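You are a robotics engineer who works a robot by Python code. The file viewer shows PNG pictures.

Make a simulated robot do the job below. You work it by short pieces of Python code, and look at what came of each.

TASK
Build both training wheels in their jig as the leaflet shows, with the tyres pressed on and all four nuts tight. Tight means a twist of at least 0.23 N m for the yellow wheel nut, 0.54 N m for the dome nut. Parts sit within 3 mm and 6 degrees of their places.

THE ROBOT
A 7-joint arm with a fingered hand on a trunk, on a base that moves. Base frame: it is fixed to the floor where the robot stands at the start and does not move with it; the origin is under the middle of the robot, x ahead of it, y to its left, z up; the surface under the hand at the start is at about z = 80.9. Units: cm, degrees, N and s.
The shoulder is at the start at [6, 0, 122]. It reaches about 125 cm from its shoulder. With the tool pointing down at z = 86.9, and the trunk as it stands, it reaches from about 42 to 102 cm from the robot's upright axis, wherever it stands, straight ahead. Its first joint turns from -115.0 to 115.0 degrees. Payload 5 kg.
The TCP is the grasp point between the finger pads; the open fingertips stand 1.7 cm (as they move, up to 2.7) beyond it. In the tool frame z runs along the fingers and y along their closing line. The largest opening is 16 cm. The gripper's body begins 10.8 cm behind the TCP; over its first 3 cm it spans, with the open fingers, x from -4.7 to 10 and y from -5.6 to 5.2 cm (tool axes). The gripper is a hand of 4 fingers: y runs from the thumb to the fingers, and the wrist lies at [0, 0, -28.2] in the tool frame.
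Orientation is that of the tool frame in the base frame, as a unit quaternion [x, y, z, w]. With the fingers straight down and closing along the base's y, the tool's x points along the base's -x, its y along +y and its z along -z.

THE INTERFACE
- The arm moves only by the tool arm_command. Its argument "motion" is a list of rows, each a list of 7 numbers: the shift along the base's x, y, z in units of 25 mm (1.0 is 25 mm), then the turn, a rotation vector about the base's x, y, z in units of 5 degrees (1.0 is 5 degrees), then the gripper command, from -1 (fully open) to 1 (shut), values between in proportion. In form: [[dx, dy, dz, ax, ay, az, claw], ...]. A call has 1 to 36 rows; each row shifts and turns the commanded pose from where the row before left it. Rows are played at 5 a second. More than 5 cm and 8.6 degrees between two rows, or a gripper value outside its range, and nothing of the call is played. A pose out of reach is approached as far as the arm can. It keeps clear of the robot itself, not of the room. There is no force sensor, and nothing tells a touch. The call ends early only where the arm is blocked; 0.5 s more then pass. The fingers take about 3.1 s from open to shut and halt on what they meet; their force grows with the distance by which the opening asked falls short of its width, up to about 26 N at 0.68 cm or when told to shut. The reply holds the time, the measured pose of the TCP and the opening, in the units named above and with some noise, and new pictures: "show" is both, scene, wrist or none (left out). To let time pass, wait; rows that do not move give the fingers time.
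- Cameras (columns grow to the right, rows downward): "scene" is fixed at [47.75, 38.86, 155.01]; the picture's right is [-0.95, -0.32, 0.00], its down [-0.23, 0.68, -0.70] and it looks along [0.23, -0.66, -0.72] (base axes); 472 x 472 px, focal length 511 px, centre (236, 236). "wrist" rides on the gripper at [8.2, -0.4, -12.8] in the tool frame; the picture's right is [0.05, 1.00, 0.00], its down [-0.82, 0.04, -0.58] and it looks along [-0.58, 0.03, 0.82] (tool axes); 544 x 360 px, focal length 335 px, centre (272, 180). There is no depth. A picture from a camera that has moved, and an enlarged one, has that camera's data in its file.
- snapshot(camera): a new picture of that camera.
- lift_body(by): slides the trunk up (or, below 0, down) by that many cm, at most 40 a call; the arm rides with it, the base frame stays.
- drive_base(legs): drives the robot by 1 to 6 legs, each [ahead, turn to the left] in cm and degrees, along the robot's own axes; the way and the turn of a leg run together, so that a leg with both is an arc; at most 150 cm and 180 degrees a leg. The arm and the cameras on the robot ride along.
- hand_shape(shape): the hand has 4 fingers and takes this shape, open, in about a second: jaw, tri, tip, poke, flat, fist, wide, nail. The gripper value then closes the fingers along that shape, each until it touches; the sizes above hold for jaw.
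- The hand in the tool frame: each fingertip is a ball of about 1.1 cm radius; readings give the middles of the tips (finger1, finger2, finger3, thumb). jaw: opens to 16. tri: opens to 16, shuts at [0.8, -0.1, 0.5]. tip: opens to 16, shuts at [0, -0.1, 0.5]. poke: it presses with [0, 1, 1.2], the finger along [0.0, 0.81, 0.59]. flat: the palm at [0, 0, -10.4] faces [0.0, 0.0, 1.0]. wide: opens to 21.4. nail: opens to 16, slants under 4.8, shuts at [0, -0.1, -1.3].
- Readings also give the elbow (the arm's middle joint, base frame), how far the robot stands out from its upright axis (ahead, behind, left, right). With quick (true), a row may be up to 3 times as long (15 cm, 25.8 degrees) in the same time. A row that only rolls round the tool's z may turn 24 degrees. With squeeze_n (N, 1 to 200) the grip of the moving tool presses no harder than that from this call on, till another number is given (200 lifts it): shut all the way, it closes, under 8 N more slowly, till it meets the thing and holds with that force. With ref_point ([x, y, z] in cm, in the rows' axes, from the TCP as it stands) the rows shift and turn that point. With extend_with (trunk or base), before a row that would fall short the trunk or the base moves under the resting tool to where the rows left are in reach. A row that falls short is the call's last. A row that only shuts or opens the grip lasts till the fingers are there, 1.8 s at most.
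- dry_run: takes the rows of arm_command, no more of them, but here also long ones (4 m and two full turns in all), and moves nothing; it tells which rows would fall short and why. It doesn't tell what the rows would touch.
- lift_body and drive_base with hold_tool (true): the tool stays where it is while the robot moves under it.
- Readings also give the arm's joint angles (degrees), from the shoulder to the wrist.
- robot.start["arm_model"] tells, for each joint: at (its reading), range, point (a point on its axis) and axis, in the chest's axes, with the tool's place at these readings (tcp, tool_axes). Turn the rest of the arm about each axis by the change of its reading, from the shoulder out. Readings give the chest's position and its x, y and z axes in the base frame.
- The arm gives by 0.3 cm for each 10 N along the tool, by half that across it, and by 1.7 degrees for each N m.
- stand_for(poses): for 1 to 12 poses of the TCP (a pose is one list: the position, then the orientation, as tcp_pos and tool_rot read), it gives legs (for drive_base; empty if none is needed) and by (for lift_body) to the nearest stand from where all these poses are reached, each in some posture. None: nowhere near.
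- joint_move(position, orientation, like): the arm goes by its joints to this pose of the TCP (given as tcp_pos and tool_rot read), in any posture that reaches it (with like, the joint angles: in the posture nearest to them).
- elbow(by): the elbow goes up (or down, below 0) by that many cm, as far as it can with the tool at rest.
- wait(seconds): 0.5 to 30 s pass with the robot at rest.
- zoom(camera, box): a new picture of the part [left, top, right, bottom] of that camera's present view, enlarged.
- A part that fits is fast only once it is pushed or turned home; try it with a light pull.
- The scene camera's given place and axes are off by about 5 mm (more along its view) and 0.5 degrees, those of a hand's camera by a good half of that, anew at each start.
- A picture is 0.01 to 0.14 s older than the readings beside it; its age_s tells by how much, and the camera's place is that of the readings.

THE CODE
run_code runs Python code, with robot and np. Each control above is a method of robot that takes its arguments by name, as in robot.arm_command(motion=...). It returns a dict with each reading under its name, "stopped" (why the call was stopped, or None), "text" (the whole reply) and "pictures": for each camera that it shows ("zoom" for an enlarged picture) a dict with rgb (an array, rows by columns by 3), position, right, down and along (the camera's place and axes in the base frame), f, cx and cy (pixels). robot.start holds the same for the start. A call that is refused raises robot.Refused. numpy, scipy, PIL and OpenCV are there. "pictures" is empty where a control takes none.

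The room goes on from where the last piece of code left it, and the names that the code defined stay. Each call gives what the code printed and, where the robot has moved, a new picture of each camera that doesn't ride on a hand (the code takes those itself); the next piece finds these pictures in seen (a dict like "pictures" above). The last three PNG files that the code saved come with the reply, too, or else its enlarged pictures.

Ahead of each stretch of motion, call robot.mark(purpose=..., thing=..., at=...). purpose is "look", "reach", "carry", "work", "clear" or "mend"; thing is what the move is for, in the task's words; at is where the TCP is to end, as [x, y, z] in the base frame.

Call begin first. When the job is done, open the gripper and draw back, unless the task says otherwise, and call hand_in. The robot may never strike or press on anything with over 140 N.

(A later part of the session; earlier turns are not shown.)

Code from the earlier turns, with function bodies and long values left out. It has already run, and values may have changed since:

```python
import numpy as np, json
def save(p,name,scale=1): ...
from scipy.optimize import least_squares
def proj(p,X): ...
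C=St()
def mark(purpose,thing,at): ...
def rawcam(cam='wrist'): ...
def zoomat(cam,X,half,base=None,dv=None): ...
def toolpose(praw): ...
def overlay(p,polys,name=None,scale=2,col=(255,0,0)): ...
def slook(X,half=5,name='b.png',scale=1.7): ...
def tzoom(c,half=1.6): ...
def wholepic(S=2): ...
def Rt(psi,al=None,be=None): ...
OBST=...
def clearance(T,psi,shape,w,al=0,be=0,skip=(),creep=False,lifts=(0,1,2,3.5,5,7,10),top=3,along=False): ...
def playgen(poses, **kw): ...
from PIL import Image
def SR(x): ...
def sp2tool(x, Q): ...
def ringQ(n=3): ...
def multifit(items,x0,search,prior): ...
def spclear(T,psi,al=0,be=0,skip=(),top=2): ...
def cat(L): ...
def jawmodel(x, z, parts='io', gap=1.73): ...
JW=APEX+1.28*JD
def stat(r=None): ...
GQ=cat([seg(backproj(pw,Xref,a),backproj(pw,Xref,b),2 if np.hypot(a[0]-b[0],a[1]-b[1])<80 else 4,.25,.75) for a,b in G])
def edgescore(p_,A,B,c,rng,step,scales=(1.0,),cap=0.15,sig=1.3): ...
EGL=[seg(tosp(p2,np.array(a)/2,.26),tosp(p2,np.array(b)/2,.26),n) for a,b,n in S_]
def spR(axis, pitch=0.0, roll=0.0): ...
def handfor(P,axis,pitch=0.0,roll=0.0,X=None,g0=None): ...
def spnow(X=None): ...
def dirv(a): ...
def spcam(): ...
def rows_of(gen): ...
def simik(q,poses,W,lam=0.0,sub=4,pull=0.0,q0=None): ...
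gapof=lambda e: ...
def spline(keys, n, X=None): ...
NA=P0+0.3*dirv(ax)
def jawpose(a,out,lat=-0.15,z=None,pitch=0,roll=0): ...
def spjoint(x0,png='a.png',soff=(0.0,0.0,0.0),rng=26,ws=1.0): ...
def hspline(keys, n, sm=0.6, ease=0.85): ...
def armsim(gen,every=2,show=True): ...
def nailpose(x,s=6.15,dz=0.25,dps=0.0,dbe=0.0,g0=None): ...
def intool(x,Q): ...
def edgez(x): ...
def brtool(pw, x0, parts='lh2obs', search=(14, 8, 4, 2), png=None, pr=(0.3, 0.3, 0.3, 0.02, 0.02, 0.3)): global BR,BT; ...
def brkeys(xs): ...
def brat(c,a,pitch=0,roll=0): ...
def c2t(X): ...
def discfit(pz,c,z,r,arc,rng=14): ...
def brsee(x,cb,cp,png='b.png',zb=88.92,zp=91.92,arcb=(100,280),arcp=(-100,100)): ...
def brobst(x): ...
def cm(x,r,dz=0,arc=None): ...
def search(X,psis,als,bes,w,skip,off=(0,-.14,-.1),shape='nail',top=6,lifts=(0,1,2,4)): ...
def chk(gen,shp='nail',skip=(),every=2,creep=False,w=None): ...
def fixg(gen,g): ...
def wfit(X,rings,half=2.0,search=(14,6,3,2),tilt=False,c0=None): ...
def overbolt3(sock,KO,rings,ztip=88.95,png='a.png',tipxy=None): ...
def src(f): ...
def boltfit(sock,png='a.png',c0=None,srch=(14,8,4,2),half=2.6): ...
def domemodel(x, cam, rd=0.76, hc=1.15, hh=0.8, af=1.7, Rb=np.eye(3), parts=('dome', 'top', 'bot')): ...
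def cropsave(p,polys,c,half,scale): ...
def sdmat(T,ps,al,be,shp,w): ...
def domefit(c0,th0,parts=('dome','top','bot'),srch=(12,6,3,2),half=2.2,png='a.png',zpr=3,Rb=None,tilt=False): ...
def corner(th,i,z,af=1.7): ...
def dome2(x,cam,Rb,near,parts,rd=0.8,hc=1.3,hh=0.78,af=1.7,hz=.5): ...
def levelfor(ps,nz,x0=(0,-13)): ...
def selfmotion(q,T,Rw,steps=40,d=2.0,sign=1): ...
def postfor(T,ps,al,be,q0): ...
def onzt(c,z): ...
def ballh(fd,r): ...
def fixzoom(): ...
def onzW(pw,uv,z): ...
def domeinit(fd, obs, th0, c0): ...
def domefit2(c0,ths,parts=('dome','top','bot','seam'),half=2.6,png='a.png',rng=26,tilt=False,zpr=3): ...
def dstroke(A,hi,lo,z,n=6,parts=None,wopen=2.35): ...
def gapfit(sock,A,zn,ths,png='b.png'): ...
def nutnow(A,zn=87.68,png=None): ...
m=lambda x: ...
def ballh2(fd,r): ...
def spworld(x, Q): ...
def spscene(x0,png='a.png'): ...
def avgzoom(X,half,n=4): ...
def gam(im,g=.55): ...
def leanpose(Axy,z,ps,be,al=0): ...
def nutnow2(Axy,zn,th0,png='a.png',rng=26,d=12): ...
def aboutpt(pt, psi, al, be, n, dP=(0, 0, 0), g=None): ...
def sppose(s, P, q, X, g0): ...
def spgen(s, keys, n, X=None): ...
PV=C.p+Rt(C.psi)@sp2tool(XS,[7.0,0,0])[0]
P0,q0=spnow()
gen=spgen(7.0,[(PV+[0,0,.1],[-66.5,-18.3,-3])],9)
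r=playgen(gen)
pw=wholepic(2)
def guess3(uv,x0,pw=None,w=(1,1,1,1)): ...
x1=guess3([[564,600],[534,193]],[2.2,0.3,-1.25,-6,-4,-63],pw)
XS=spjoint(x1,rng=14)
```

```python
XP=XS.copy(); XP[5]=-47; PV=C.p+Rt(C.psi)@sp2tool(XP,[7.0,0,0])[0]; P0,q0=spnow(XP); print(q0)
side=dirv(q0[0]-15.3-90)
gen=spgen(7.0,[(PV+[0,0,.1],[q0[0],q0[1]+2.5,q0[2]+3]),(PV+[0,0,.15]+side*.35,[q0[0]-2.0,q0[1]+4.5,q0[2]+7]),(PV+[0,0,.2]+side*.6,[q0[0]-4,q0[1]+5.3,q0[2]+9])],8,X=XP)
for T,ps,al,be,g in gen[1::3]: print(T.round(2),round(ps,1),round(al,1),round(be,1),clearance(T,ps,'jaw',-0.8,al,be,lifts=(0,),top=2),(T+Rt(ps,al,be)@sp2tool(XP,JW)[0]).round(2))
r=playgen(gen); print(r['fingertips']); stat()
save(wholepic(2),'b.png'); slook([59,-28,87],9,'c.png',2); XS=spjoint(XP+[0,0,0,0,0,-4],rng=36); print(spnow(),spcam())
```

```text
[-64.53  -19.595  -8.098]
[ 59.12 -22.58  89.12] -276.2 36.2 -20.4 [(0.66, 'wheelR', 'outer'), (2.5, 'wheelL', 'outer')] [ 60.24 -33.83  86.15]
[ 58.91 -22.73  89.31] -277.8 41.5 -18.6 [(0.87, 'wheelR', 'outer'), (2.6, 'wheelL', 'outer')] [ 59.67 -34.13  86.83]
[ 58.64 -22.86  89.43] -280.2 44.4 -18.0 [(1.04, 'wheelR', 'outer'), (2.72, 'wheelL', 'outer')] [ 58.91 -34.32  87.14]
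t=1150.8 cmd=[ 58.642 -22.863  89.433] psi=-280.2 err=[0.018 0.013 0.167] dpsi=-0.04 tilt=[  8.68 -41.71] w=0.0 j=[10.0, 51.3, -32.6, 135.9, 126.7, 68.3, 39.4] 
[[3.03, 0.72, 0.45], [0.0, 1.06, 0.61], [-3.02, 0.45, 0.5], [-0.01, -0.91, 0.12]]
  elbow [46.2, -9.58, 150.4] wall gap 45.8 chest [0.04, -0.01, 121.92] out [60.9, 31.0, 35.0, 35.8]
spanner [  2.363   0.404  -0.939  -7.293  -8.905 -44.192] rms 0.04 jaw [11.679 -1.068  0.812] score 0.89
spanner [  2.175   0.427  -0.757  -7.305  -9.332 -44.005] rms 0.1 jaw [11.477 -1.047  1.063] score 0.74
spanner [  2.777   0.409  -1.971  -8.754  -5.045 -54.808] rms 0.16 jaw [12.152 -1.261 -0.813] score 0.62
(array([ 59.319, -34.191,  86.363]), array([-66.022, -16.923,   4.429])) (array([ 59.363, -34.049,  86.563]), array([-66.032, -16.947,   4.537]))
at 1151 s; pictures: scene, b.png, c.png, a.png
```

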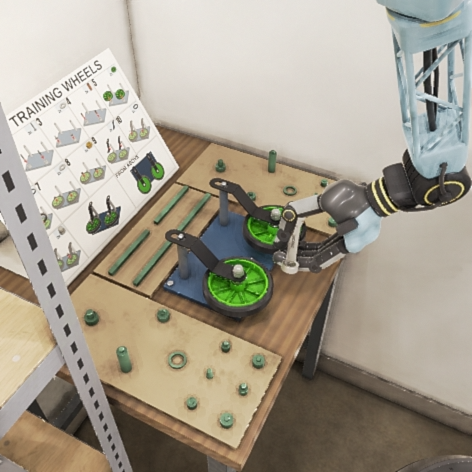

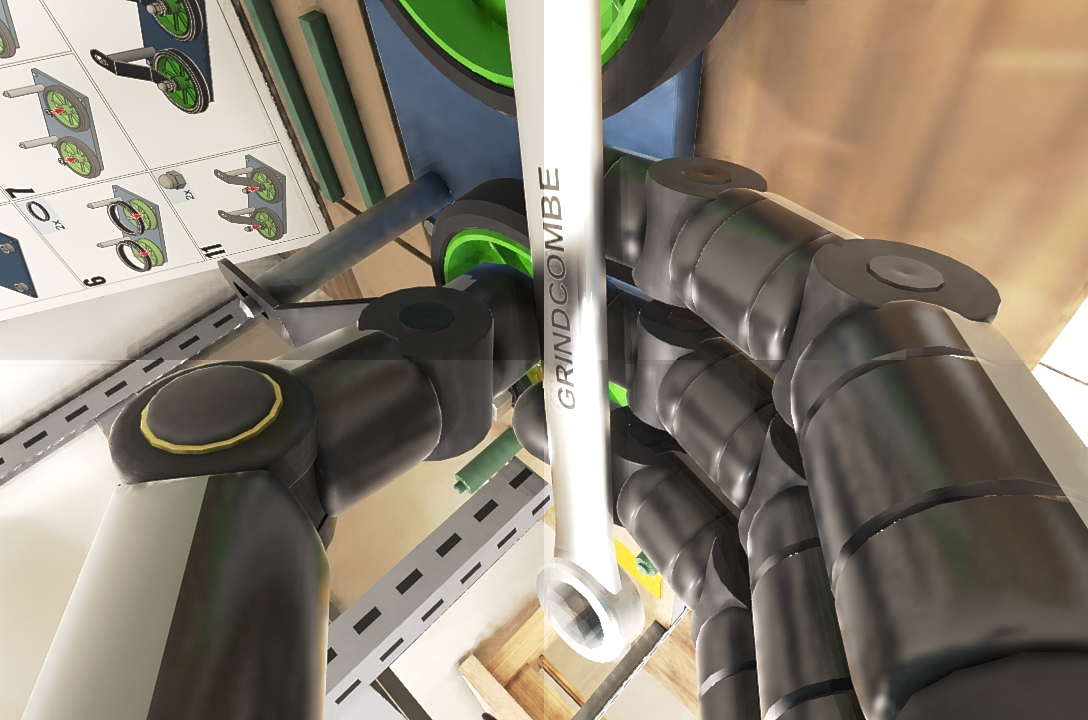

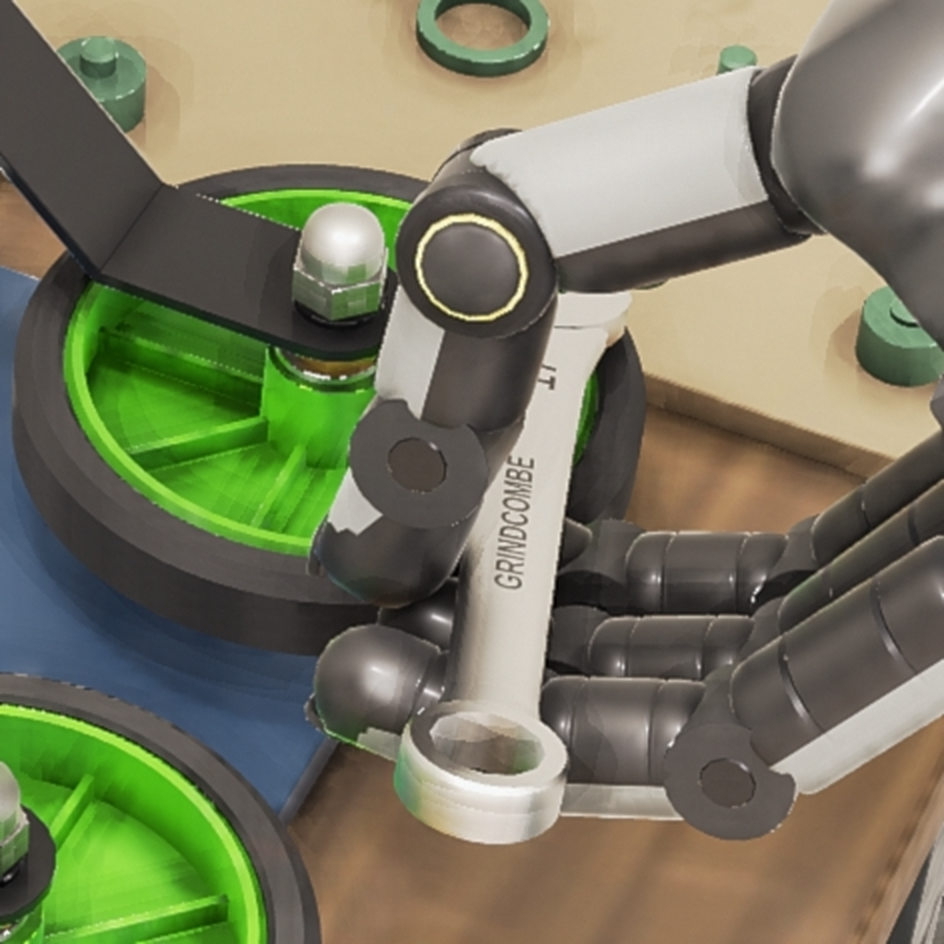

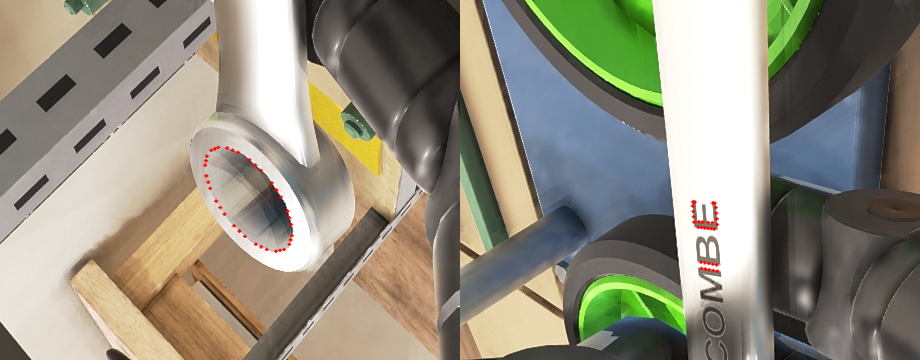

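```python
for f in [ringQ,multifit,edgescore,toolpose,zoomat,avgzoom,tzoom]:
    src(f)
print(GQ[0].mean(0),[e[0].mean(0) for e in EGL])
```

```text
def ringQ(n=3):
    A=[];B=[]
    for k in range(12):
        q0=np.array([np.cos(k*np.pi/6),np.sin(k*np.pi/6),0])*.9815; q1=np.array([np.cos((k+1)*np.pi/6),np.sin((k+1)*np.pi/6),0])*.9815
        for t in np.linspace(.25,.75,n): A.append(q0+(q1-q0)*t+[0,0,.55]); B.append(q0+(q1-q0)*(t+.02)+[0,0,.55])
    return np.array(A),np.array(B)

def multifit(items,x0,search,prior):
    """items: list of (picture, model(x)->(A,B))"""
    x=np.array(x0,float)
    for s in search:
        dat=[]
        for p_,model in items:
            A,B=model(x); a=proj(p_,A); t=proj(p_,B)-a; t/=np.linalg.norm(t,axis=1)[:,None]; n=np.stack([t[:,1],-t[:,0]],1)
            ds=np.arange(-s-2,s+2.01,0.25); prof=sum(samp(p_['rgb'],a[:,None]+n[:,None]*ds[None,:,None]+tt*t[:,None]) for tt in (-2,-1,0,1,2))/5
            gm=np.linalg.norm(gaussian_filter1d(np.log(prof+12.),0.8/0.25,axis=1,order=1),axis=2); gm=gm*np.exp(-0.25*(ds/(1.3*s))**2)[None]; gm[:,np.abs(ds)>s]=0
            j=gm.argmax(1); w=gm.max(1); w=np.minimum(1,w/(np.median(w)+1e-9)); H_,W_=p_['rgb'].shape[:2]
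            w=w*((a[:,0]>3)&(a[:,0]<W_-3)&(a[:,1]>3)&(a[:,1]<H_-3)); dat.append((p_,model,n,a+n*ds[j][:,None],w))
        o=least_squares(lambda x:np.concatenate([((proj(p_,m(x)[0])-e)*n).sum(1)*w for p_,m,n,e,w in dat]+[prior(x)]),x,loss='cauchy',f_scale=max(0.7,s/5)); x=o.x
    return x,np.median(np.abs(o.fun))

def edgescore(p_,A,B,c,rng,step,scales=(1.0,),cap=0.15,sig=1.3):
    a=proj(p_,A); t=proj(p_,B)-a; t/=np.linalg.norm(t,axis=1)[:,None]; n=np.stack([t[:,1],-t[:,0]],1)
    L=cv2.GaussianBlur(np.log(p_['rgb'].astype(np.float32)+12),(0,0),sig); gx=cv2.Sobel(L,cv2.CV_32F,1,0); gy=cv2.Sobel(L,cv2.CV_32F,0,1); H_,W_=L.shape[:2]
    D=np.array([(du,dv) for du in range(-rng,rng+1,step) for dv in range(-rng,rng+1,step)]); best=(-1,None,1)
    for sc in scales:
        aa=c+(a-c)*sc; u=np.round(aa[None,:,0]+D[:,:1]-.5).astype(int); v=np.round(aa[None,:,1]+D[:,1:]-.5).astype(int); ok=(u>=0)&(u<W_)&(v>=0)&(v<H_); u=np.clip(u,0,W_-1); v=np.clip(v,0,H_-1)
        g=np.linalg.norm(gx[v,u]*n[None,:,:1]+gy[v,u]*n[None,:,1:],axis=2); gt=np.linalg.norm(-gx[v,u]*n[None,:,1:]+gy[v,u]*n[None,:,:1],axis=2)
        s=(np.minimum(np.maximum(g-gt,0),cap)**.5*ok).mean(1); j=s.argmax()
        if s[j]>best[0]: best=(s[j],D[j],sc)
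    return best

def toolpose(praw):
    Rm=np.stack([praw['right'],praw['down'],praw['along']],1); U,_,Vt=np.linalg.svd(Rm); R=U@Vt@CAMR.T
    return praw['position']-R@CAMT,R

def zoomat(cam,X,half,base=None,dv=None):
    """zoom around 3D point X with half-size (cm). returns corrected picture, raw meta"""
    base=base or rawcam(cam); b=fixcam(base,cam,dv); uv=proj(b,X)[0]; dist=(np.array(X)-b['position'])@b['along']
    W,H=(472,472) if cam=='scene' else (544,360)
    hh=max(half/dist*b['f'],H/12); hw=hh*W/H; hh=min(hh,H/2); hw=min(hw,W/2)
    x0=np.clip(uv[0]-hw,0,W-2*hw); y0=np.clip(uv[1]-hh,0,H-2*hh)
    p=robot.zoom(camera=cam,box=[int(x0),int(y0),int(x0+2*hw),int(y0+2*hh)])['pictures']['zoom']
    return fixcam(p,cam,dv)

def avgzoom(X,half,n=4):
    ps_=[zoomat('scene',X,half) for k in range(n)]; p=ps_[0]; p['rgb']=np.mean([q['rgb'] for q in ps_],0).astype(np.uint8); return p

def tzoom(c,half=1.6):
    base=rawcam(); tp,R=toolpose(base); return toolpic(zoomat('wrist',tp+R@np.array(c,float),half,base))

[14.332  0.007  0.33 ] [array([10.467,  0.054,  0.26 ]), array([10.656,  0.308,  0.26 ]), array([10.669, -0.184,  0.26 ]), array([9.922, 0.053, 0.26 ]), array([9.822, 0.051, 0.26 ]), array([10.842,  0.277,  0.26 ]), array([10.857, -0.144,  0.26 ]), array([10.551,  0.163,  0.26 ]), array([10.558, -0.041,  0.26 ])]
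at 1151 s; pictures: none, as the robot has not moved
```

```python
def spboth(x0,png='a.png',rng=10,so=(0,0,0),jawtoo=False):
    x0=np.array(x0,float); tp,R=toolpose(rawcam()); W=lambda x,Q:sp2tool(x,Q)@R.T+tp+so
    p1=tzoom(sp2tool(x0,(0,0,.55))[0],3.0); p2=tzoom(sp2tool(x0,(12.0,0,0))[0],2.5); RQ=ringQ(); HQ=cat([GQ]+EGL); s=avgzoom(W(x0,(0,0,.55))[0],2.0,3)
    c=W(x0,(0,0,.55))[0]; _,d,_=edgescore(s,W(x0,RQ[0]),W(x0,RQ[1]),proj(s,c)[0],rng*3,1,sig=1.3,cap=.4); uv=proj(s,c)[0]+d
    c1=proj(p1,sp2tool(x0,(0,0,.55)))[0]; c2=proj(p2,sp2tool(x0,(10.5,0,.26)))[0]
    x1=least_squares(lambda y:np.r_[proj(p1,sp2tool(y,(0,0,.55)))[0]-c1,proj(p2,sp2tool(y,(10.5,0,.26)))[0]-c2,proj(s,W(y,(0,0,.55)))[0]-uv,(y-x0)*[1,1,1,.3,.3,1]],x0).x
    items=[(p1,lambda x:(sp2tool(x,RQ[0]),sp2tool(x,RQ[1]))),(p2,lambda x:(sp2tool(x,HQ[0]),sp2tool(x,HQ[1]))),(s,lambda x:(W(x,RQ[0]),W(x,RQ[1])))]
    x,rms=multifit(items,x1,(4,3,2),lambda y:(y-x1)*np.array([1,1,1,.1,.1,.05]))
    print('both',x1.round(2),'->',x.round(3),'rms',round(rms,2),'ring shift px',d); print(sp2tool(x,[[s_,0,0] for s_ in (0,4.0,7.0,9.1,10.0,18.8)]).round(2).tolist())
    if png: Image.fromarray(np.hstack([overlay(p_,[m(x)[0]],None,1)[:360,40:450] for p_,m in items])).save(png)
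    return x
xb=spboth(XS)
```

```text
both [  2.35   0.4   -0.9   -7.21  -9.08 -44.19] -> [  2.385   0.399  -0.989  -7.21   -8.563 -43.648] rms 0.16 ring shift px [-2 -1]
[[-6.69, 1.55, -2.37], [-2.77, 1.05, -1.77], [0.18, 0.68, -1.32], [2.24, 0.42, -1.01], [3.12, 0.31, -0.88], [11.75, -0.79, 0.43]]
at 1151 s; pictures: a.png
```

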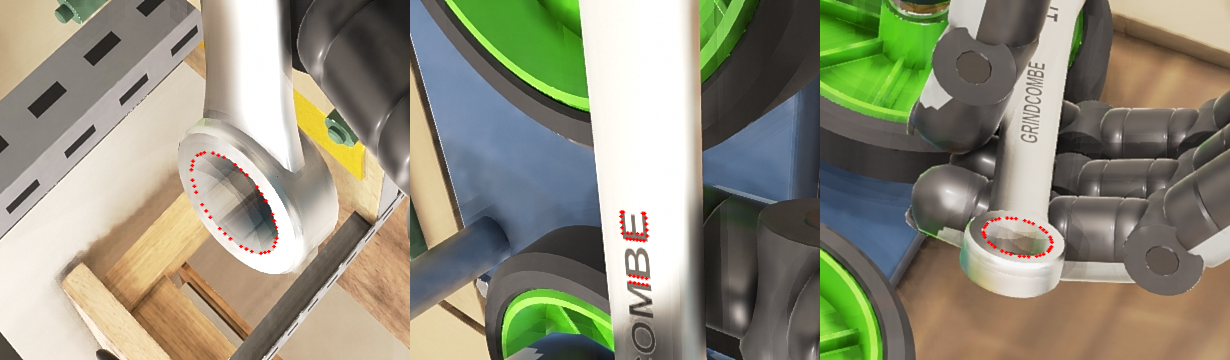

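```python
XS=np.array([2.42,0.42,-1.12,-7.0,-7.3,-44.0]); NA[:]=[64.75,-15.40,88.25]; aL=8.6
P0,q0=spnow(); print(P0,q0)
keys=[(P0,q0),(np.array([58.6,-34.4,88.6]),[-68,-6.5,2]),(np.array([57.9,-31.5,89.6]),[-58,0.5,2]),(np.array([58.8,-24.5,89.6]),[-28,1,2]),(np.array([60.6,-18.0,89.0]),[2,1,1]),jawpose(aL,3.0,0,88.5,0,0)]
gen=spline(keys,26); res=armsim(gen)
for (T,ps,al,be,g),(q,e) in list(zip(gen,res))[1::2]: print(T.round(1),round(ps),round(al),round(be),q.round(0),gapof(e),clearance(T,ps,'jaw',-0.8,al,be,lifts=(0,),top=1),spclear(T,ps,al,be,top=1),(T+Rt(ps,al,be)@sp2tool(XS,JW)[0]).round(1))
print(robot.dry_run(motion=rows_of(gen))['text'])
```

```text
[ 58.95  -34.35   86.593] [-67.475 -16.075   4.25 ]
  max step 1.2 cm 5.1 deg | min gap 46.3 min elbow z 144 end j [  1.  60. -45. 125.  82.  82.  -3.] min|j6| 66
[ 58.6 -22.8  89.4] -279 45 -15 [  8.  51. -33. 137. 129.  67.  37.] 47.0 [(1.19, 'wheelR', 'outer')] [(0.96, 'wheelR', 'sp12')] [ 58.9 -34.4  87.1]
[ 58.4 -22.6  89.5] -277 45 -9 [  5.  51. -34. 138. 134.  66.  33.] 49.4 [(1.49, 'wheelR', 'outer')] [(1.32, 'bkR', 'sp12')] [ 58.7 -34.4  88.2]
[ 57.3 -21.5  89.3] -271 46 -4 [  3.  52. -35. 140. 136.  67.  26.] 50.8 [(2.31, 'wheelR', 'outer')] [(1.51, 'bkR', 'sp12')] [ 58.3 -33.3  89. ]
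[ 55.7 -19.9  89. ] -263 46 0 [  2.  53. -36. 142. 135.  72.  19.] 51.5 [(3.11, 'wheelL', 'outer')] [(1.99, 'dR', 'sp12')] [ 58.  -31.5  89.5]
[ 54.1 -18.3  89. ] -254 47 1 [  3.  54. -38. 142. 127.  75.  14.] 50.6 [(4.13, 'wheelL', 'thumb')] [(2.5, 'bkR', 'sp12')] [ 58.2 -29.4  89.6]
[ 52.6 -16.9  89. ] -244 47 1 [  4.  55. -40. 141. 118.  78.   9.] 49.7 [(4.96, 'wheelL', 'outer')] [(3.06, 'bkR', 'sp12')] [ 58.5 -27.1  89.6]
[ 51.2 -15.7  88.9] -234 47 1 [  5.  56. -41. 139. 110.  80.   5.] 49.2 [(5.4, 'wheelL', 'outer')] [(3.28, 'wheelR', 'sp12')] [ 58.8 -24.8  89.6]
[ 50.3 -15.   88.7] -224 46 1 [  5.  58. -43. 136. 101.  82.   2.] 49.1 [(5.62, 'wheelL', 'outer')] [(3.25, 'wheelL', 'sp12')] [ 59.3 -22.6  89.4]
[ 49.7 -14.5  88.5] -215 46 1 [  5.  59. -44. 133.  94.  82.  -1.] 49.3 [(5.71, 'wheelL', 'outer')] [(2.92, 'wheelL', 'sp12')] [ 59.9 -20.5  89.2]
[ 49.4 -14.3  88.4] -206 46 1 [  4.  59. -44. 129.  88.  83.  -3.] 49.8 [(5.66, 'wheelL', 'outer')] [(2.48, 'bkL', 'sp12')] [ 60.4 -18.7  89.1]
[ 49.7 -13.9  88.2] -201 45 1 [  3.  60. -45. 127.  85.  83.  -3.] 50.7 [(5.29, 'wheelL', 'outer')] [(1.44, 'bkL', 'sp12')] [ 61.  -17.3  88.8]
[ 50.  -13.6  88.1] -198 45 1 [  2.  60. -45. 126.  83.  83.  -3.] 51.4 [(4.88, 'wheelL', 'outer')] [(0.93, 'bkL', 'sp12')] [ 61.5 -16.3  88.6]
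[ 50.2 -13.4  88. ] -197 44 0 [  1.  60. -45. 125.  82.  82.  -3.] 51.8 [(4.68, 'wheelL', 'outer')] [(0.67, 'bkL', 'sp12')] [ 61.8 -15.8  88.5]
every row is in reach
fingertips at the last pose, as now bent (base frame): [[53.0, -14.5, 87.3], [50.1, -13.7, 87.0], [47.3, -12.6, 87.4], [50.4, -12.7, 88.6]]
at 1151 s; pictures: scene
```

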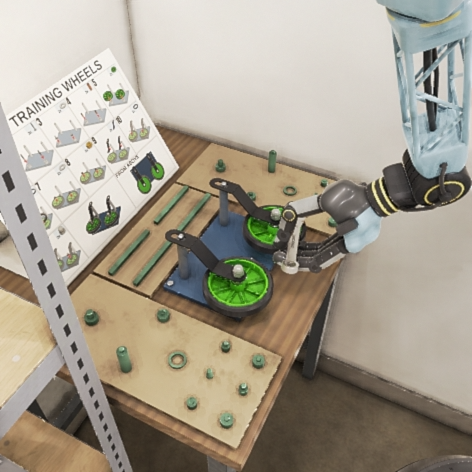

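```python
mark('carry','spanner',gen[-1][0])
g1=spline(keys[:2]+[(np.array([58.3,-33.8,89.3]),[-66,-1.5,2])],8); r=playgen(g1); print(r['fingertips'])
XS=spjoint(XS,rng=26,png=None); XS=spboth(XS); print(spnow(),spcam()); slook([58,-26,88],12,'c.png',2)
```

```text
t=1152.7 cmd=[ 57.649 -22.002  89.138] psi=-272.2 err=[ 0.001 -0.108  0.272] dpsi=0.23 tilt=[  0.34 -41.54] w=0.0 j=[2.0, 52.0, -35.1, 140.7, 140.0, 67.1, 24.8] 
[[3.09, 0.77, 0.51], [0.0, 1.06, 0.61], [-3.02, 0.45, 0.5], [-0.01, -0.91, 0.12]]
spanner [  2.263   0.543  -1.002  -4.871  -9.918 -49.423] rms 0.09 jaw [11.599 -0.505  0.939] score 0.53
spanner [  2.26    0.543  -0.995  -4.889  -9.941 -49.511] rms 0.13 jaw [11.595 -0.508  0.95 ] score 0.51
spanner [  2.158   0.529  -0.77   -4.575 -11.721 -44.983] rms 0.1 jaw [11.435 -0.489  1.445] score 0.5
both [  2.88   0.47  -2.43  -5.05  -2.89 -49.43] -> [  3.012   0.463  -2.732  -5.203  -1.057 -46.342] rms 0.26 ring shift px [ 13 -15]
[[-6.2, 1.3, -2.9], [-2.22, 0.94, -2.83], [0.77, 0.67, -2.77], [2.86, 0.48, -2.74], [3.76, 0.39, -2.72], [12.52, -0.4, -2.56]]
(array([ 56.152, -34.548,  90.84 ]), array([-71.804,   1.379,  -0.225])) (array([ 56.345, -34.318,  91.006]), array([-71.493,   1.223,  -0.007]))
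at 1154 s; pictures: scene, a.png, c.png
```

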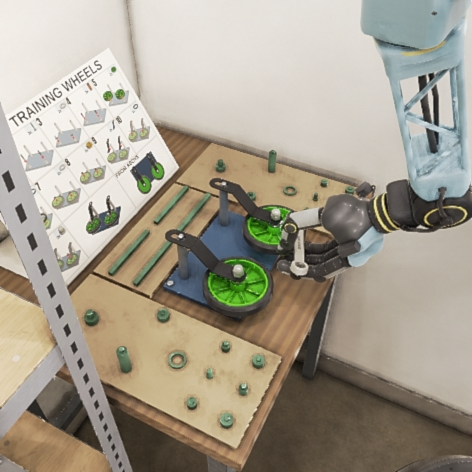

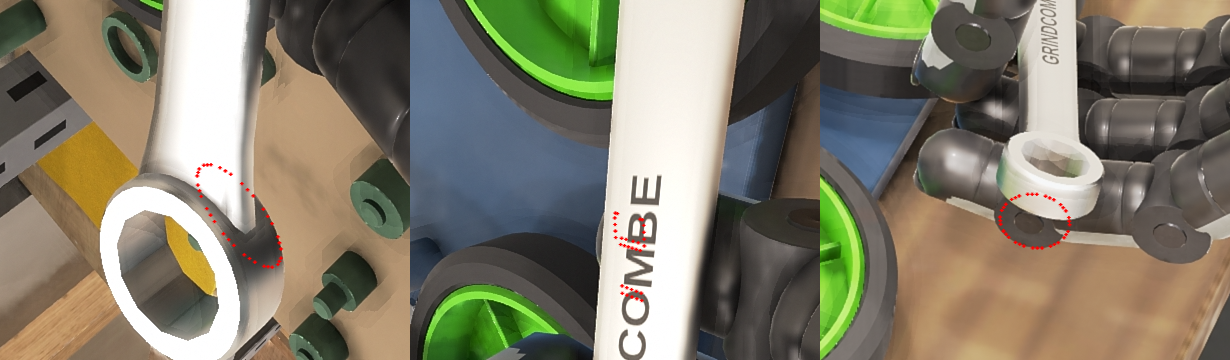

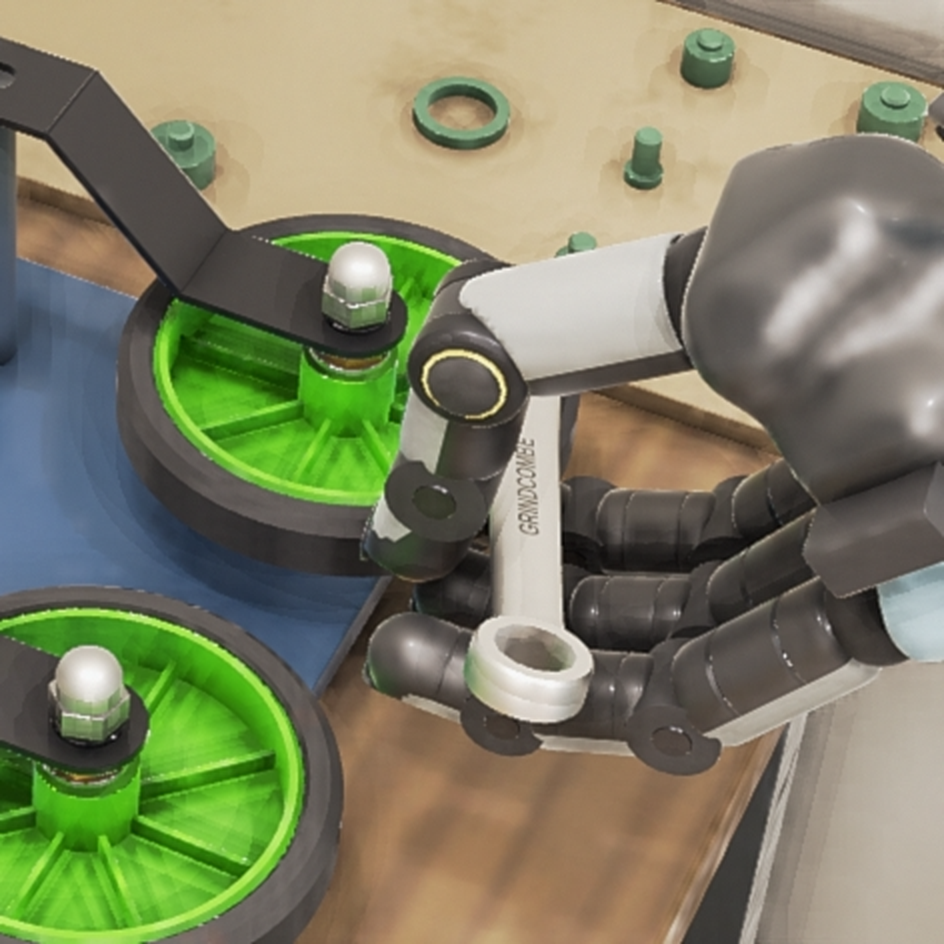

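```python
pw=wholepic(2); save(pw,'b.png')
p1=tzoom(sp2tool([2.263,0.543,-1.002,-4.871,-9.918,-49.4],(0,0,.55))[0],3.0); save(p1,'c.png',1)
```

```text
at 1154 s; pictures: b.png, c.png
```

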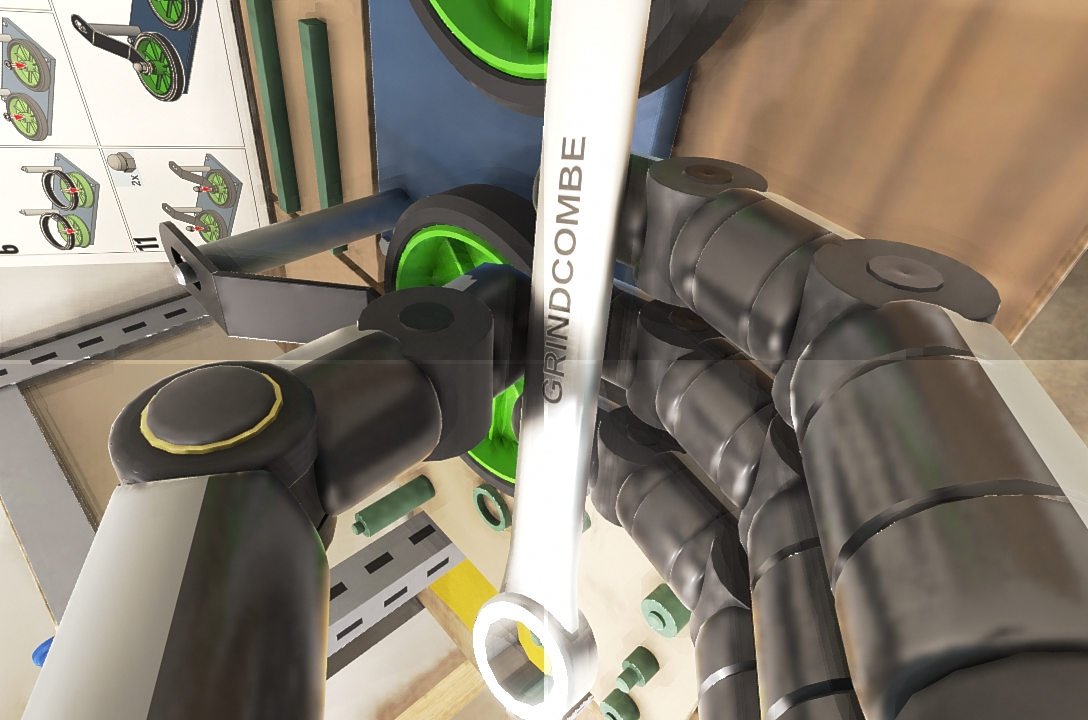

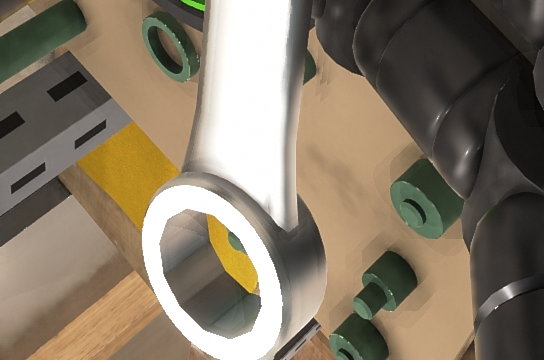

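```python
x1=guess3([[521,665],[573,151]],[2.7,0.6,-1.3,4,-13,-40],pw); print(x1)
XS=spjoint(x1,rng=14,png=None); XS=spboth(XS); print(spnow(),spcam())
```

```text
[  3.129   0.553  -1.336   2.208 -19.766 -39.997]
spanner [  2.876   0.566  -1.033   2.733 -20.477 -40.335] rms 0.02 jaw [11.771  0.694  2.555] score 0.95
spanner [  2.873   0.566  -1.026   2.736 -20.521 -40.338] rms 0.03 jaw [11.766  0.695  2.569] score 0.95
spanner [  2.873   0.566  -1.026   2.735 -20.52  -40.343] rms 0.03 jaw [11.765  0.695  2.569] score 0.95
both [  2.67   0.6   -0.42   3.26 -25.14 -40.33] -> [  2.718   0.597  -0.59    3.119 -24.194 -40.977] rms 0.43 ring shift px [ 1 -6]
[[-5.71, 0.14, -4.38], [-2.06, 0.34, -2.74], [0.67, 0.49, -1.51], [2.58, 0.59, -0.65], [3.4, 0.63, -0.28], [11.42, 1.07, 3.32]]
(array([ 59.398, -33.318,  85.782]), array([-60.008, -20.222,   8.973])) (array([ 59.603, -33.056,  85.964]), array([-59.601, -20.33 ,   9.234]))
at 1154 s; pictures: a.png
```

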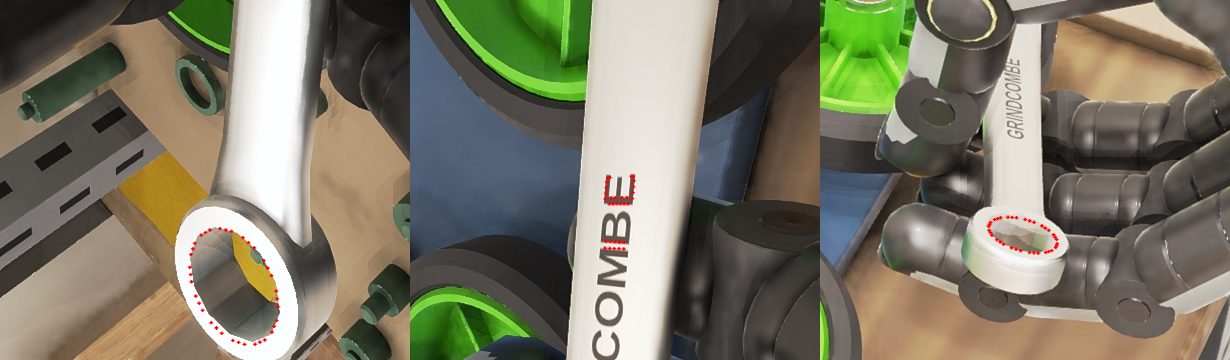

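```python
XS=np.array([2.876,0.566,-1.033,2.733,-20.477,-40.335]); print(spnow())
Ft=sp2tool(XS,[9.7,0,0])[0]; F0=C.p+Rt(C.psi)@Ft; AR=np.array([62.55,-31.27,0]); print(Ft,F0,C.psi,C.al,C.be)
def mendpose(t,F1=np.array([52.4,-24.2,86.2]),ps1=-227,al1=45,be1=1.0):
    F=F0+(F1-F0)*np.array([t,t,np.interp(t,[0,.25,.6,1],[0,.1,.5,1])]); a=(C0[0]+(ps1-C0[0])*t,C0[1]+(al1-C0[1])*t,C0[2]+(be1-C0[2])*t-7*np.sin(np.pi*t))
    return (F-Rt(*a)@Ft,*a,C.g)
C0=(C.psi,C.al,C.be); u=np.linspace(0,1,17)[1:]; gen=[mendpose(t) for t in u*u*(3-2*u)*.85+.15*u]; res=armsim(gen)
for (T,ps,al,be,g),(q,e) in list(zip(gen,res))[1::2]: print(T.round(1),round(ps),round(al),round(be),q.round(0),gapof(e),clearance(T,ps,'jaw',-0.8,al,be,lifts=(0,),top=2))
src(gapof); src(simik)
```

```text
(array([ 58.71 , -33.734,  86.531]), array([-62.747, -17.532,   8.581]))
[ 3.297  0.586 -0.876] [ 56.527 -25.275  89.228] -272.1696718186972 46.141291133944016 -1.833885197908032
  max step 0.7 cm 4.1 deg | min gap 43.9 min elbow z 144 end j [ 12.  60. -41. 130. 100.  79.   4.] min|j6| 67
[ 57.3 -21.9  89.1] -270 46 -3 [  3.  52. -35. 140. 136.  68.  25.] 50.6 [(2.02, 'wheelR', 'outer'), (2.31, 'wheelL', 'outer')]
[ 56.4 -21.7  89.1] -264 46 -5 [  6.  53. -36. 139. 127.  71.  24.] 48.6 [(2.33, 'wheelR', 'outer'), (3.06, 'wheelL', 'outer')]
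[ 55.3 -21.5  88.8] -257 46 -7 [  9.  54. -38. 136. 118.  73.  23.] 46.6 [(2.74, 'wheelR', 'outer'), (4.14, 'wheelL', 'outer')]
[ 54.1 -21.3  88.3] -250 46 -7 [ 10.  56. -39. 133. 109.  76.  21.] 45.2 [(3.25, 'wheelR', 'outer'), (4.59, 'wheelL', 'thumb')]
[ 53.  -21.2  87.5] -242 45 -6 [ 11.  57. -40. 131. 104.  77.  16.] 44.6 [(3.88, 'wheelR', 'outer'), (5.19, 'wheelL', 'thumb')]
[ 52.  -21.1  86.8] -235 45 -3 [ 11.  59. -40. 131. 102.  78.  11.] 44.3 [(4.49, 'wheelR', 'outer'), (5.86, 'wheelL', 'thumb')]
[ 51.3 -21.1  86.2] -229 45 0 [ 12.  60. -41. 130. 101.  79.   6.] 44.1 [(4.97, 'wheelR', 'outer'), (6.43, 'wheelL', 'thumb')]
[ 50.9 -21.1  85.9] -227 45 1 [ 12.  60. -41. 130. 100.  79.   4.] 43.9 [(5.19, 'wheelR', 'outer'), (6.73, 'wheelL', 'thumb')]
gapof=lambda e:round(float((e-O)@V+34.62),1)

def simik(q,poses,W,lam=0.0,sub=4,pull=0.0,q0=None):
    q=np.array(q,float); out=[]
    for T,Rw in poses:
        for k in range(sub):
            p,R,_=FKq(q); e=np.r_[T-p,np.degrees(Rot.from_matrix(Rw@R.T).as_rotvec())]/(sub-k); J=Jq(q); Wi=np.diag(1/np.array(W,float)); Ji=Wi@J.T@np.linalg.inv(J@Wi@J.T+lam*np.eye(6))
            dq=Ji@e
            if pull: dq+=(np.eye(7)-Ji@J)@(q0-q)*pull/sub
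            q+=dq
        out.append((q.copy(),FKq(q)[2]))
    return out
at 1154 s; pictures: none, as the robot has not moved
```

```python
ez=lambda n:(lambda u:u*u*(3-2*u)*.85+.15*u)(np.linspace(0,1,n+1)[1:])
mark('mend','spanner',gen[-1][0])
r=playgen([mendpose(t) for t in ez(9)*.55]); print(r['fingertips']); stat()
pw=wholepic(2); save(pw,'b.png'); slook([57,-27,87],11,'c.png',2); XS=spjoint(XS+[0,0,0,-1,8,0],rng=50); print(spnow(),spcam())
```

```text
t=1155.9 cmd=[ 53.779 -21.26   88.067] psi=-247.3 err=[-0.049  0.     0.113] dpsi=0.02 tilt=[ 21.79 -35.14] w=0.0 j=[10.4, 56.4, -39.3, 132.9, 107.8, 76.8, 19.6] 
[[2.99, 0.91, 0.49], [0.01, 1.09, 0.6], [-3.02, 0.45, 0.5], [0.01, -0.9, 0.31]]
  elbow [47.94, -10.72, 146.92] wall gap 44.9 chest [0.04, 0.0, 121.98] out [57.4, 31.0, 35.0, 38.8]
spanner [  3.021   0.717  -1.207   4.813 -10.459 -50.67 ] rms 0.14 jaw [12.379  1.259  0.828] score 0.53
spanner [  3.261   0.634  -1.688   3.996  -7.942 -41.54 ] rms 0.19 jaw [12.715  1.003 -0.109] score 0.51
spanner [  3.452   0.583  -2.189   4.24   -5.407 -42.567] rms 0.19 jaw [12.964  1.002 -1.025] score 0.51
(array([ 58.725, -32.345,  85.206]), array([-44.96 , -17.143,  -3.612])) (array([ 58.82 , -32.304,  85.373]), array([-44.951, -17.385,  -3.471]))
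at 1156 s; pictures: scene, b.png, c.png, a.png
```

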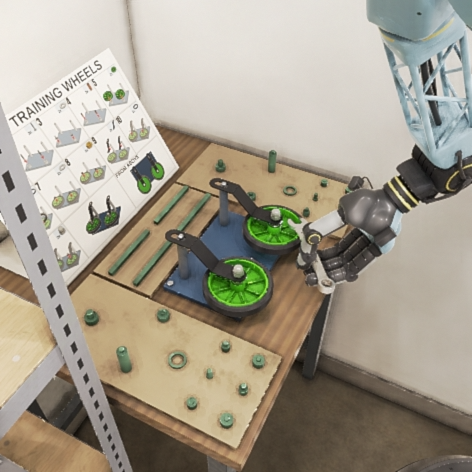

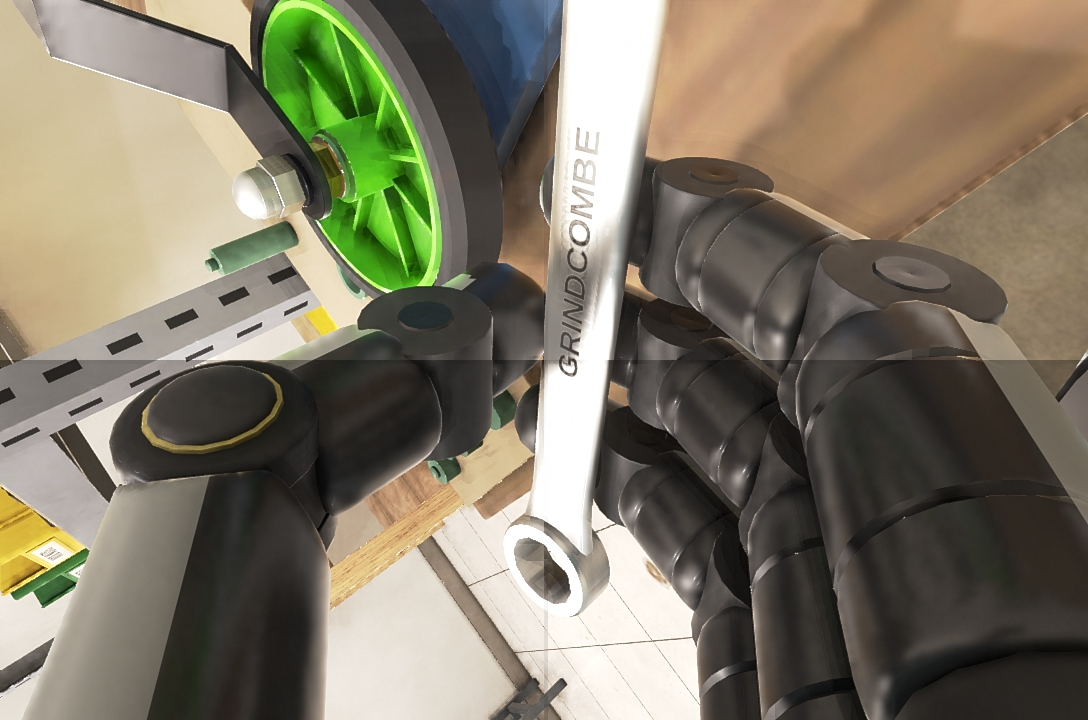

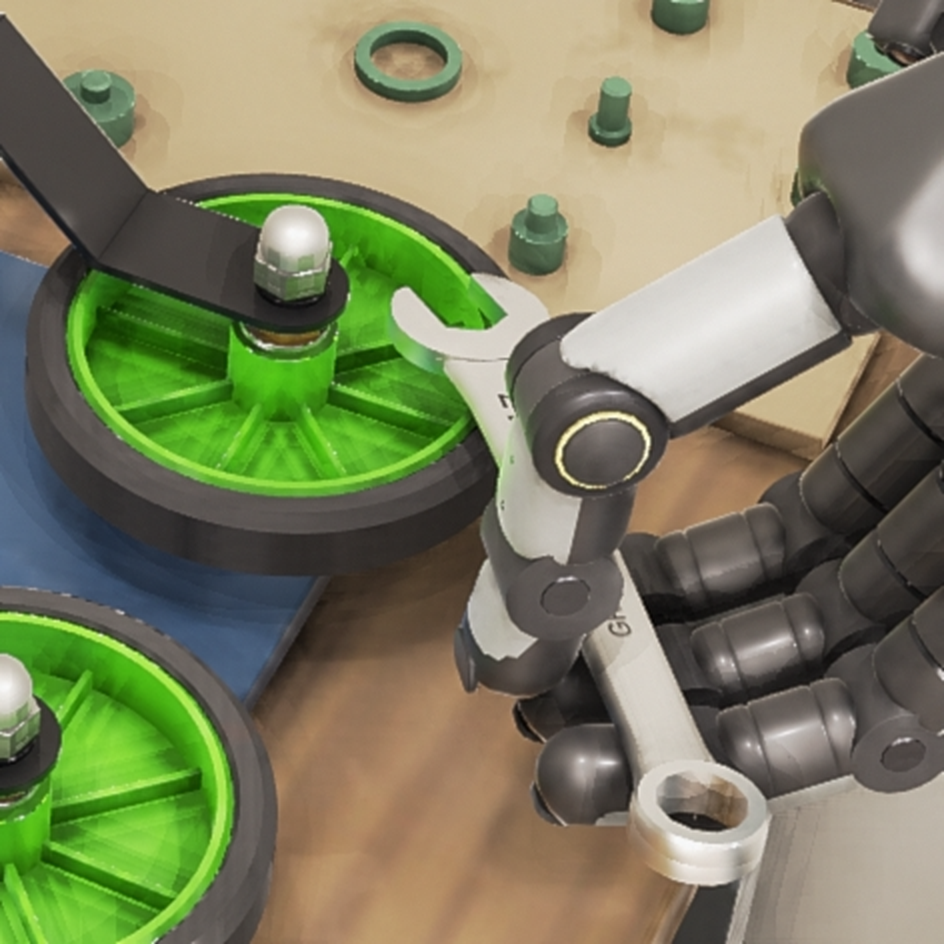

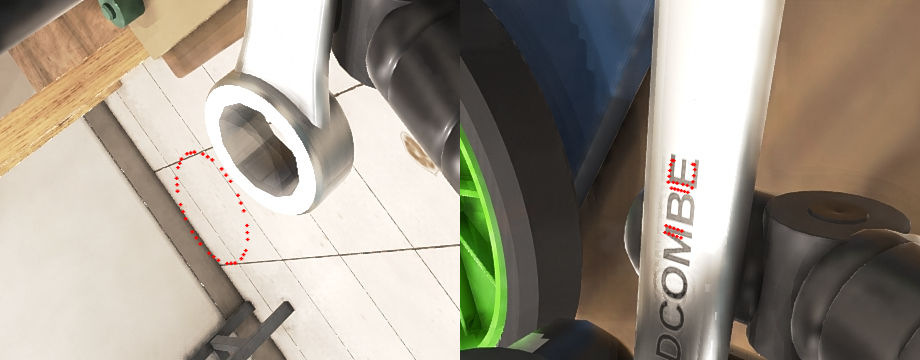

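```python
x1=guess3([[543,570],[587,142]],[3.0,0.8,-1.3,2,-5,-42],pw); print(x1)
XS=spjoint(x1,rng=14,png=None); print(spnow(),spcam())
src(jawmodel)
def spall(x0,png='a.png',jr=14,parts='iov',so=(0,0,0),ringw=True):
    # hand camera (ring, letters) and scene camera (jaw) together
    x0=np.array(x0,float); tp,R=toolpose(rawcam()); W=lambda x,Q:sp2tool(x,Q)@R.T+tp+so
    p1=tzoom(sp2tool(x0,(0,0,.55))[0],3.0); p2=tzoom(sp2tool(x0,(12.0,0,0))[0],2.5); RQ=ringQ(); HQ=cat([GQ]+EGL)
    A0,B0=jawmodel([JW[0],JW[1],15.3],0.33,parts); Jc=np.r_[JW[:2],.33]; s=avgzoom(W(x0,Jc)[0],2.0,3)
    c=W(x0,Jc)[0]; _,d,_=edgescore(s,W(x0,A0),W(x0,B0),proj(s,c)[0],jr,1,sig=1.0,cap=.5); uv=proj(s,c)[0]+d
    c1=proj(p1,sp2tool(x0,(0,0,.55)))[0]; c2=proj(p2,sp2tool(x0,(10.5,0,.26)))[0]
    x1=least_squares(lambda y:np.r_[proj(p1,sp2tool(y,(0,0,.55)))[0]-c1,proj(p2,sp2tool(y,(10.5,0,.26)))[0]-c2,(proj(s,W(y,Jc))[0]-uv)*.7,(y-x0)*[1,1,1,.3,.3,1]],x0).x
    items=[(p1,lambda x:(sp2tool(x,RQ[0]),sp2tool(x,RQ[1]))),(p2,lambda x:(sp2tool(x,HQ[0]),sp2tool(x,HQ[1]))),(s,lambda x:(W(x,A0),W(x,B0)))]
    x,rms=multifit(items,x1,(4,3,2),lambda y:(y-x1)*np.array([1,1,1,.1,.1,.05]))
    print('all',x1.round(2),'->',x.round(3),'rms',round(rms,2),'jaw shift px',d,'jaw',W(x,JW)[0].round(2))
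    if png: Image.fromarray(np.hstack([overlay(p1,[items[0][1](x)[0]],None,1)[:360,80:440],overlay(p2,[items[1][1](x)[0]],None,1)[:360,100:400],overlay(s,[items[2][1](x)[0]],None,2)[292:652,222:722]])).save(png)
    return x
print(JW); xa=spall(XS,jr=30)
```

```text
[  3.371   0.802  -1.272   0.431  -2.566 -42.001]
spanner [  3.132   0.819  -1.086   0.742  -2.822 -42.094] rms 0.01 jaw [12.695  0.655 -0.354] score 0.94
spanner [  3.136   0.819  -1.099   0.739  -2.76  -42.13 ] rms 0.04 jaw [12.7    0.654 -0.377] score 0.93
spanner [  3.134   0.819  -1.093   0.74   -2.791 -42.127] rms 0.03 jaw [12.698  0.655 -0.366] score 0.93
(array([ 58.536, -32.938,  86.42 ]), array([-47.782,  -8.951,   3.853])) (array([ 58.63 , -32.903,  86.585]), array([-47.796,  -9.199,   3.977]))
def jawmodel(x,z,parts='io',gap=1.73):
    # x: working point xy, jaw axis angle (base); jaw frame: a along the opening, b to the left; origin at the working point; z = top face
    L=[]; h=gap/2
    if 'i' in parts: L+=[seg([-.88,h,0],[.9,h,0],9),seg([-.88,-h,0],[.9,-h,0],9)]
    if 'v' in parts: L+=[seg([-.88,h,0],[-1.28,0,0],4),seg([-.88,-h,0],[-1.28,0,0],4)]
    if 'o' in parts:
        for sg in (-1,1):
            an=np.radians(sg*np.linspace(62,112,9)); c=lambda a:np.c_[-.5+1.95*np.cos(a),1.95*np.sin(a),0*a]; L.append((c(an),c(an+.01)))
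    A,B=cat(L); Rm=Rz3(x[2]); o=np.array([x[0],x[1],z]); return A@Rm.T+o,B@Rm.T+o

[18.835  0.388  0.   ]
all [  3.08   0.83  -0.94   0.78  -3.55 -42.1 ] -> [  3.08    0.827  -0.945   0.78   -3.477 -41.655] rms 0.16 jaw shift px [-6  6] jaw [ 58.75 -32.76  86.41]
at 1156 s; pictures: a.png
```

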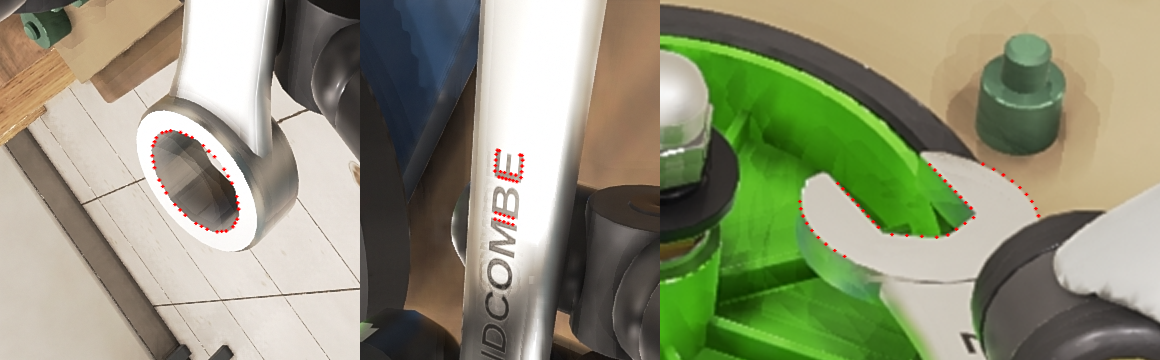

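```python
XS=xa.copy(); P0,q0=spnow(); print(P0,q0)
keys=[(P0,q0),(np.array([58.0,-30.7,86.1]),[-46,-8,3]),(np.array([57.9,-30.5,86.05]),[-28,-4.5,3]),(np.array([57.9,-30.5,86.05]),[-9.5,-2,3])]
gen=spline(keys,16); res=armsim(gen)
for (T,ps,al,be,g),(q,e) in list(zip(gen,res))[1::2]: print(T.round(1),round(ps),round(al),round(be),q.round(0),gapof(e),clearance(T,ps,'jaw',-0.8,al,be,lifts=(0,),top=2))
print(robot.dry_run(motion=rows_of(gen))['text']); print(list(OBST))
```

```text
[ 58.654 -32.793  86.246] [-47.332  -9.434   4.366]
  max step 0.9 cm 4.3 deg | min gap 41.2 min elbow z 142 end j [ 15.  63. -45. 121.  82.  84.  -4.] min|j6| 76
[ 53.6 -20.8  88. ] -247 45 -7 [ 10.  56. -39. 133. 108.  76.  19.] 45.6 [(3.88, 'wheelR', 'outer'), (4.68, 'wheelL', 'thumb')]
[ 53.1 -19.8  87.7] -246 45 -6 [  9.  56. -39. 135. 109.  76.  17.] 46.3 [(4.63, 'wheelL', 'thumb'), (4.85, 'wheelR', 'outer')]
[ 51.9 -19.6  87.4] -240 44 -5 [  9.  57. -40. 134. 106.  77.  14.] 46.0 [(5.52, 'wheelL', 'thumb'), (5.66, 'wheelR', 'outer')]
[ 50.3 -20.5  87. ] -231 44 -3 [ 11.  59. -42. 131.  99.  79.   8.] 44.6 [(6.12, 'wheelR', 'outer'), (7.21, 'wheelL', 'thumb')]
[ 48.9 -21.6  86.7] -223 45 -1 [ 12.  60. -43. 128.  93.  81.   3.] 43.3 [(6.49, 'wheelR', 'outer'), (8.75, 'wheelL', 'outer')]
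[ 47.8 -22.8  86.5] -215 45 0 [ 14.  62. -44. 125.  87.  82.  -0.] 42.3 [(6.29, 'wall', 'wrist'), (6.71, 'wheelR', 'outer')]
[ 47.1 -23.8  86.3] -209 45 1 [ 15.  63. -45. 122.  83.  83.  -3.] 41.5 [(4.44, 'wall', 'wrist'), (6.83, 'wheelR', 'outer')]
[ 46.9 -24.3  86.2] -206 45 1 [ 15.  63. -45. 121.  82.  84.  -4.] 41.2 [(3.59, 'wall', 'wrist'), (6.88, 'wheelR', 'outer')]
every row is in reach
fingertips at the last pose, as now bent (base frame): [[49.4, -25.9, 85.5], [46.7, -24.7, 85.1], [44.2, -23.0, 85.6], [47.2, -23.6, 86.8]]
['ringR', 'ringL', 'dR', 'dL', 'kR', 'kL', 'pegkL', 'supR', 'supL', 'wheelL', 'wheelR', 'socks', 'posts', 'plate', 'wall', 'upright', 'board', 'pgR1', 'pgL1', 'pgL2', 'pgL3', 'pgL4', 'slpL', 'slpR', 'pgR2', 'pgR3', 'bkR', 'bkL']
at 1156 s; pictures: scene
```

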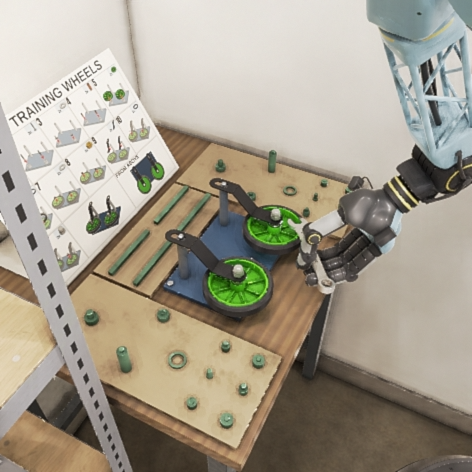

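```python
mark('mend','spanner',gen[-1][0]); r=playgen(gen); print(r['fingertips']); stat()
pw=wholepic(2); save(pw,'b.png'); slook([55,-28,86],12,'c.png',2); XS=spjoint(XS,rng=40,png=None); XS=spall(XS,jr=30); print(spnow(),spcam())
```

```text
t=1159.5 cmd=[ 46.854 -24.332  86.217] psi=-206.3 err=[-0.154  0.042  0.083] dpsi=0.15 tilt=[ 35.72 -18.62] w=0.0 j=[14.7, 63.3, -45.0, 121.2, 81.6, 84.0, -4.5] 
[[3.03, 0.74, 0.53], [0.1, 1.01, 0.69], [-2.96, 0.34, 0.4], [-0.02, -0.92, 0.23]]
  elbow [49.61, -14.55, 141.9] wall gap 41.3 chest [0.06, -0.01, 121.97] out [59.0, 31.0, 35.0, 48.8]
spanner [  3.14    0.776  -1.071   1.361  -3.629 -41.273] rms 0.02 jaw [12.693  0.711 -0.209] score 0.91
spanner [  3.139   0.776  -1.069   1.362  -3.64  -41.256] rms 0.03 jaw [12.692  0.712 -0.205] score 0.91
spanner [  3.137   0.776  -1.064   1.361  -3.666 -41.285] rms 0.05 jaw [12.69   0.712 -0.196] score 0.9
all [  3.17   0.76  -1.09   1.22  -3.66 -41.38] -> [  3.149   0.773  -1.098   1.339  -3.519 -41.533] rms 0.05 jaw shift px [-7 -3] jaw [ 57.94 -30.44  86.21]
(array([ 57.903, -30.648,  86.128]), array([-9.867, -2.422,  3.142])) (array([ 57.941, -30.438,  86.207]), array([-9.695, -2.444,  3.066]))
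at 1160 s; pictures: scene, b.png, c.png, a.png
```

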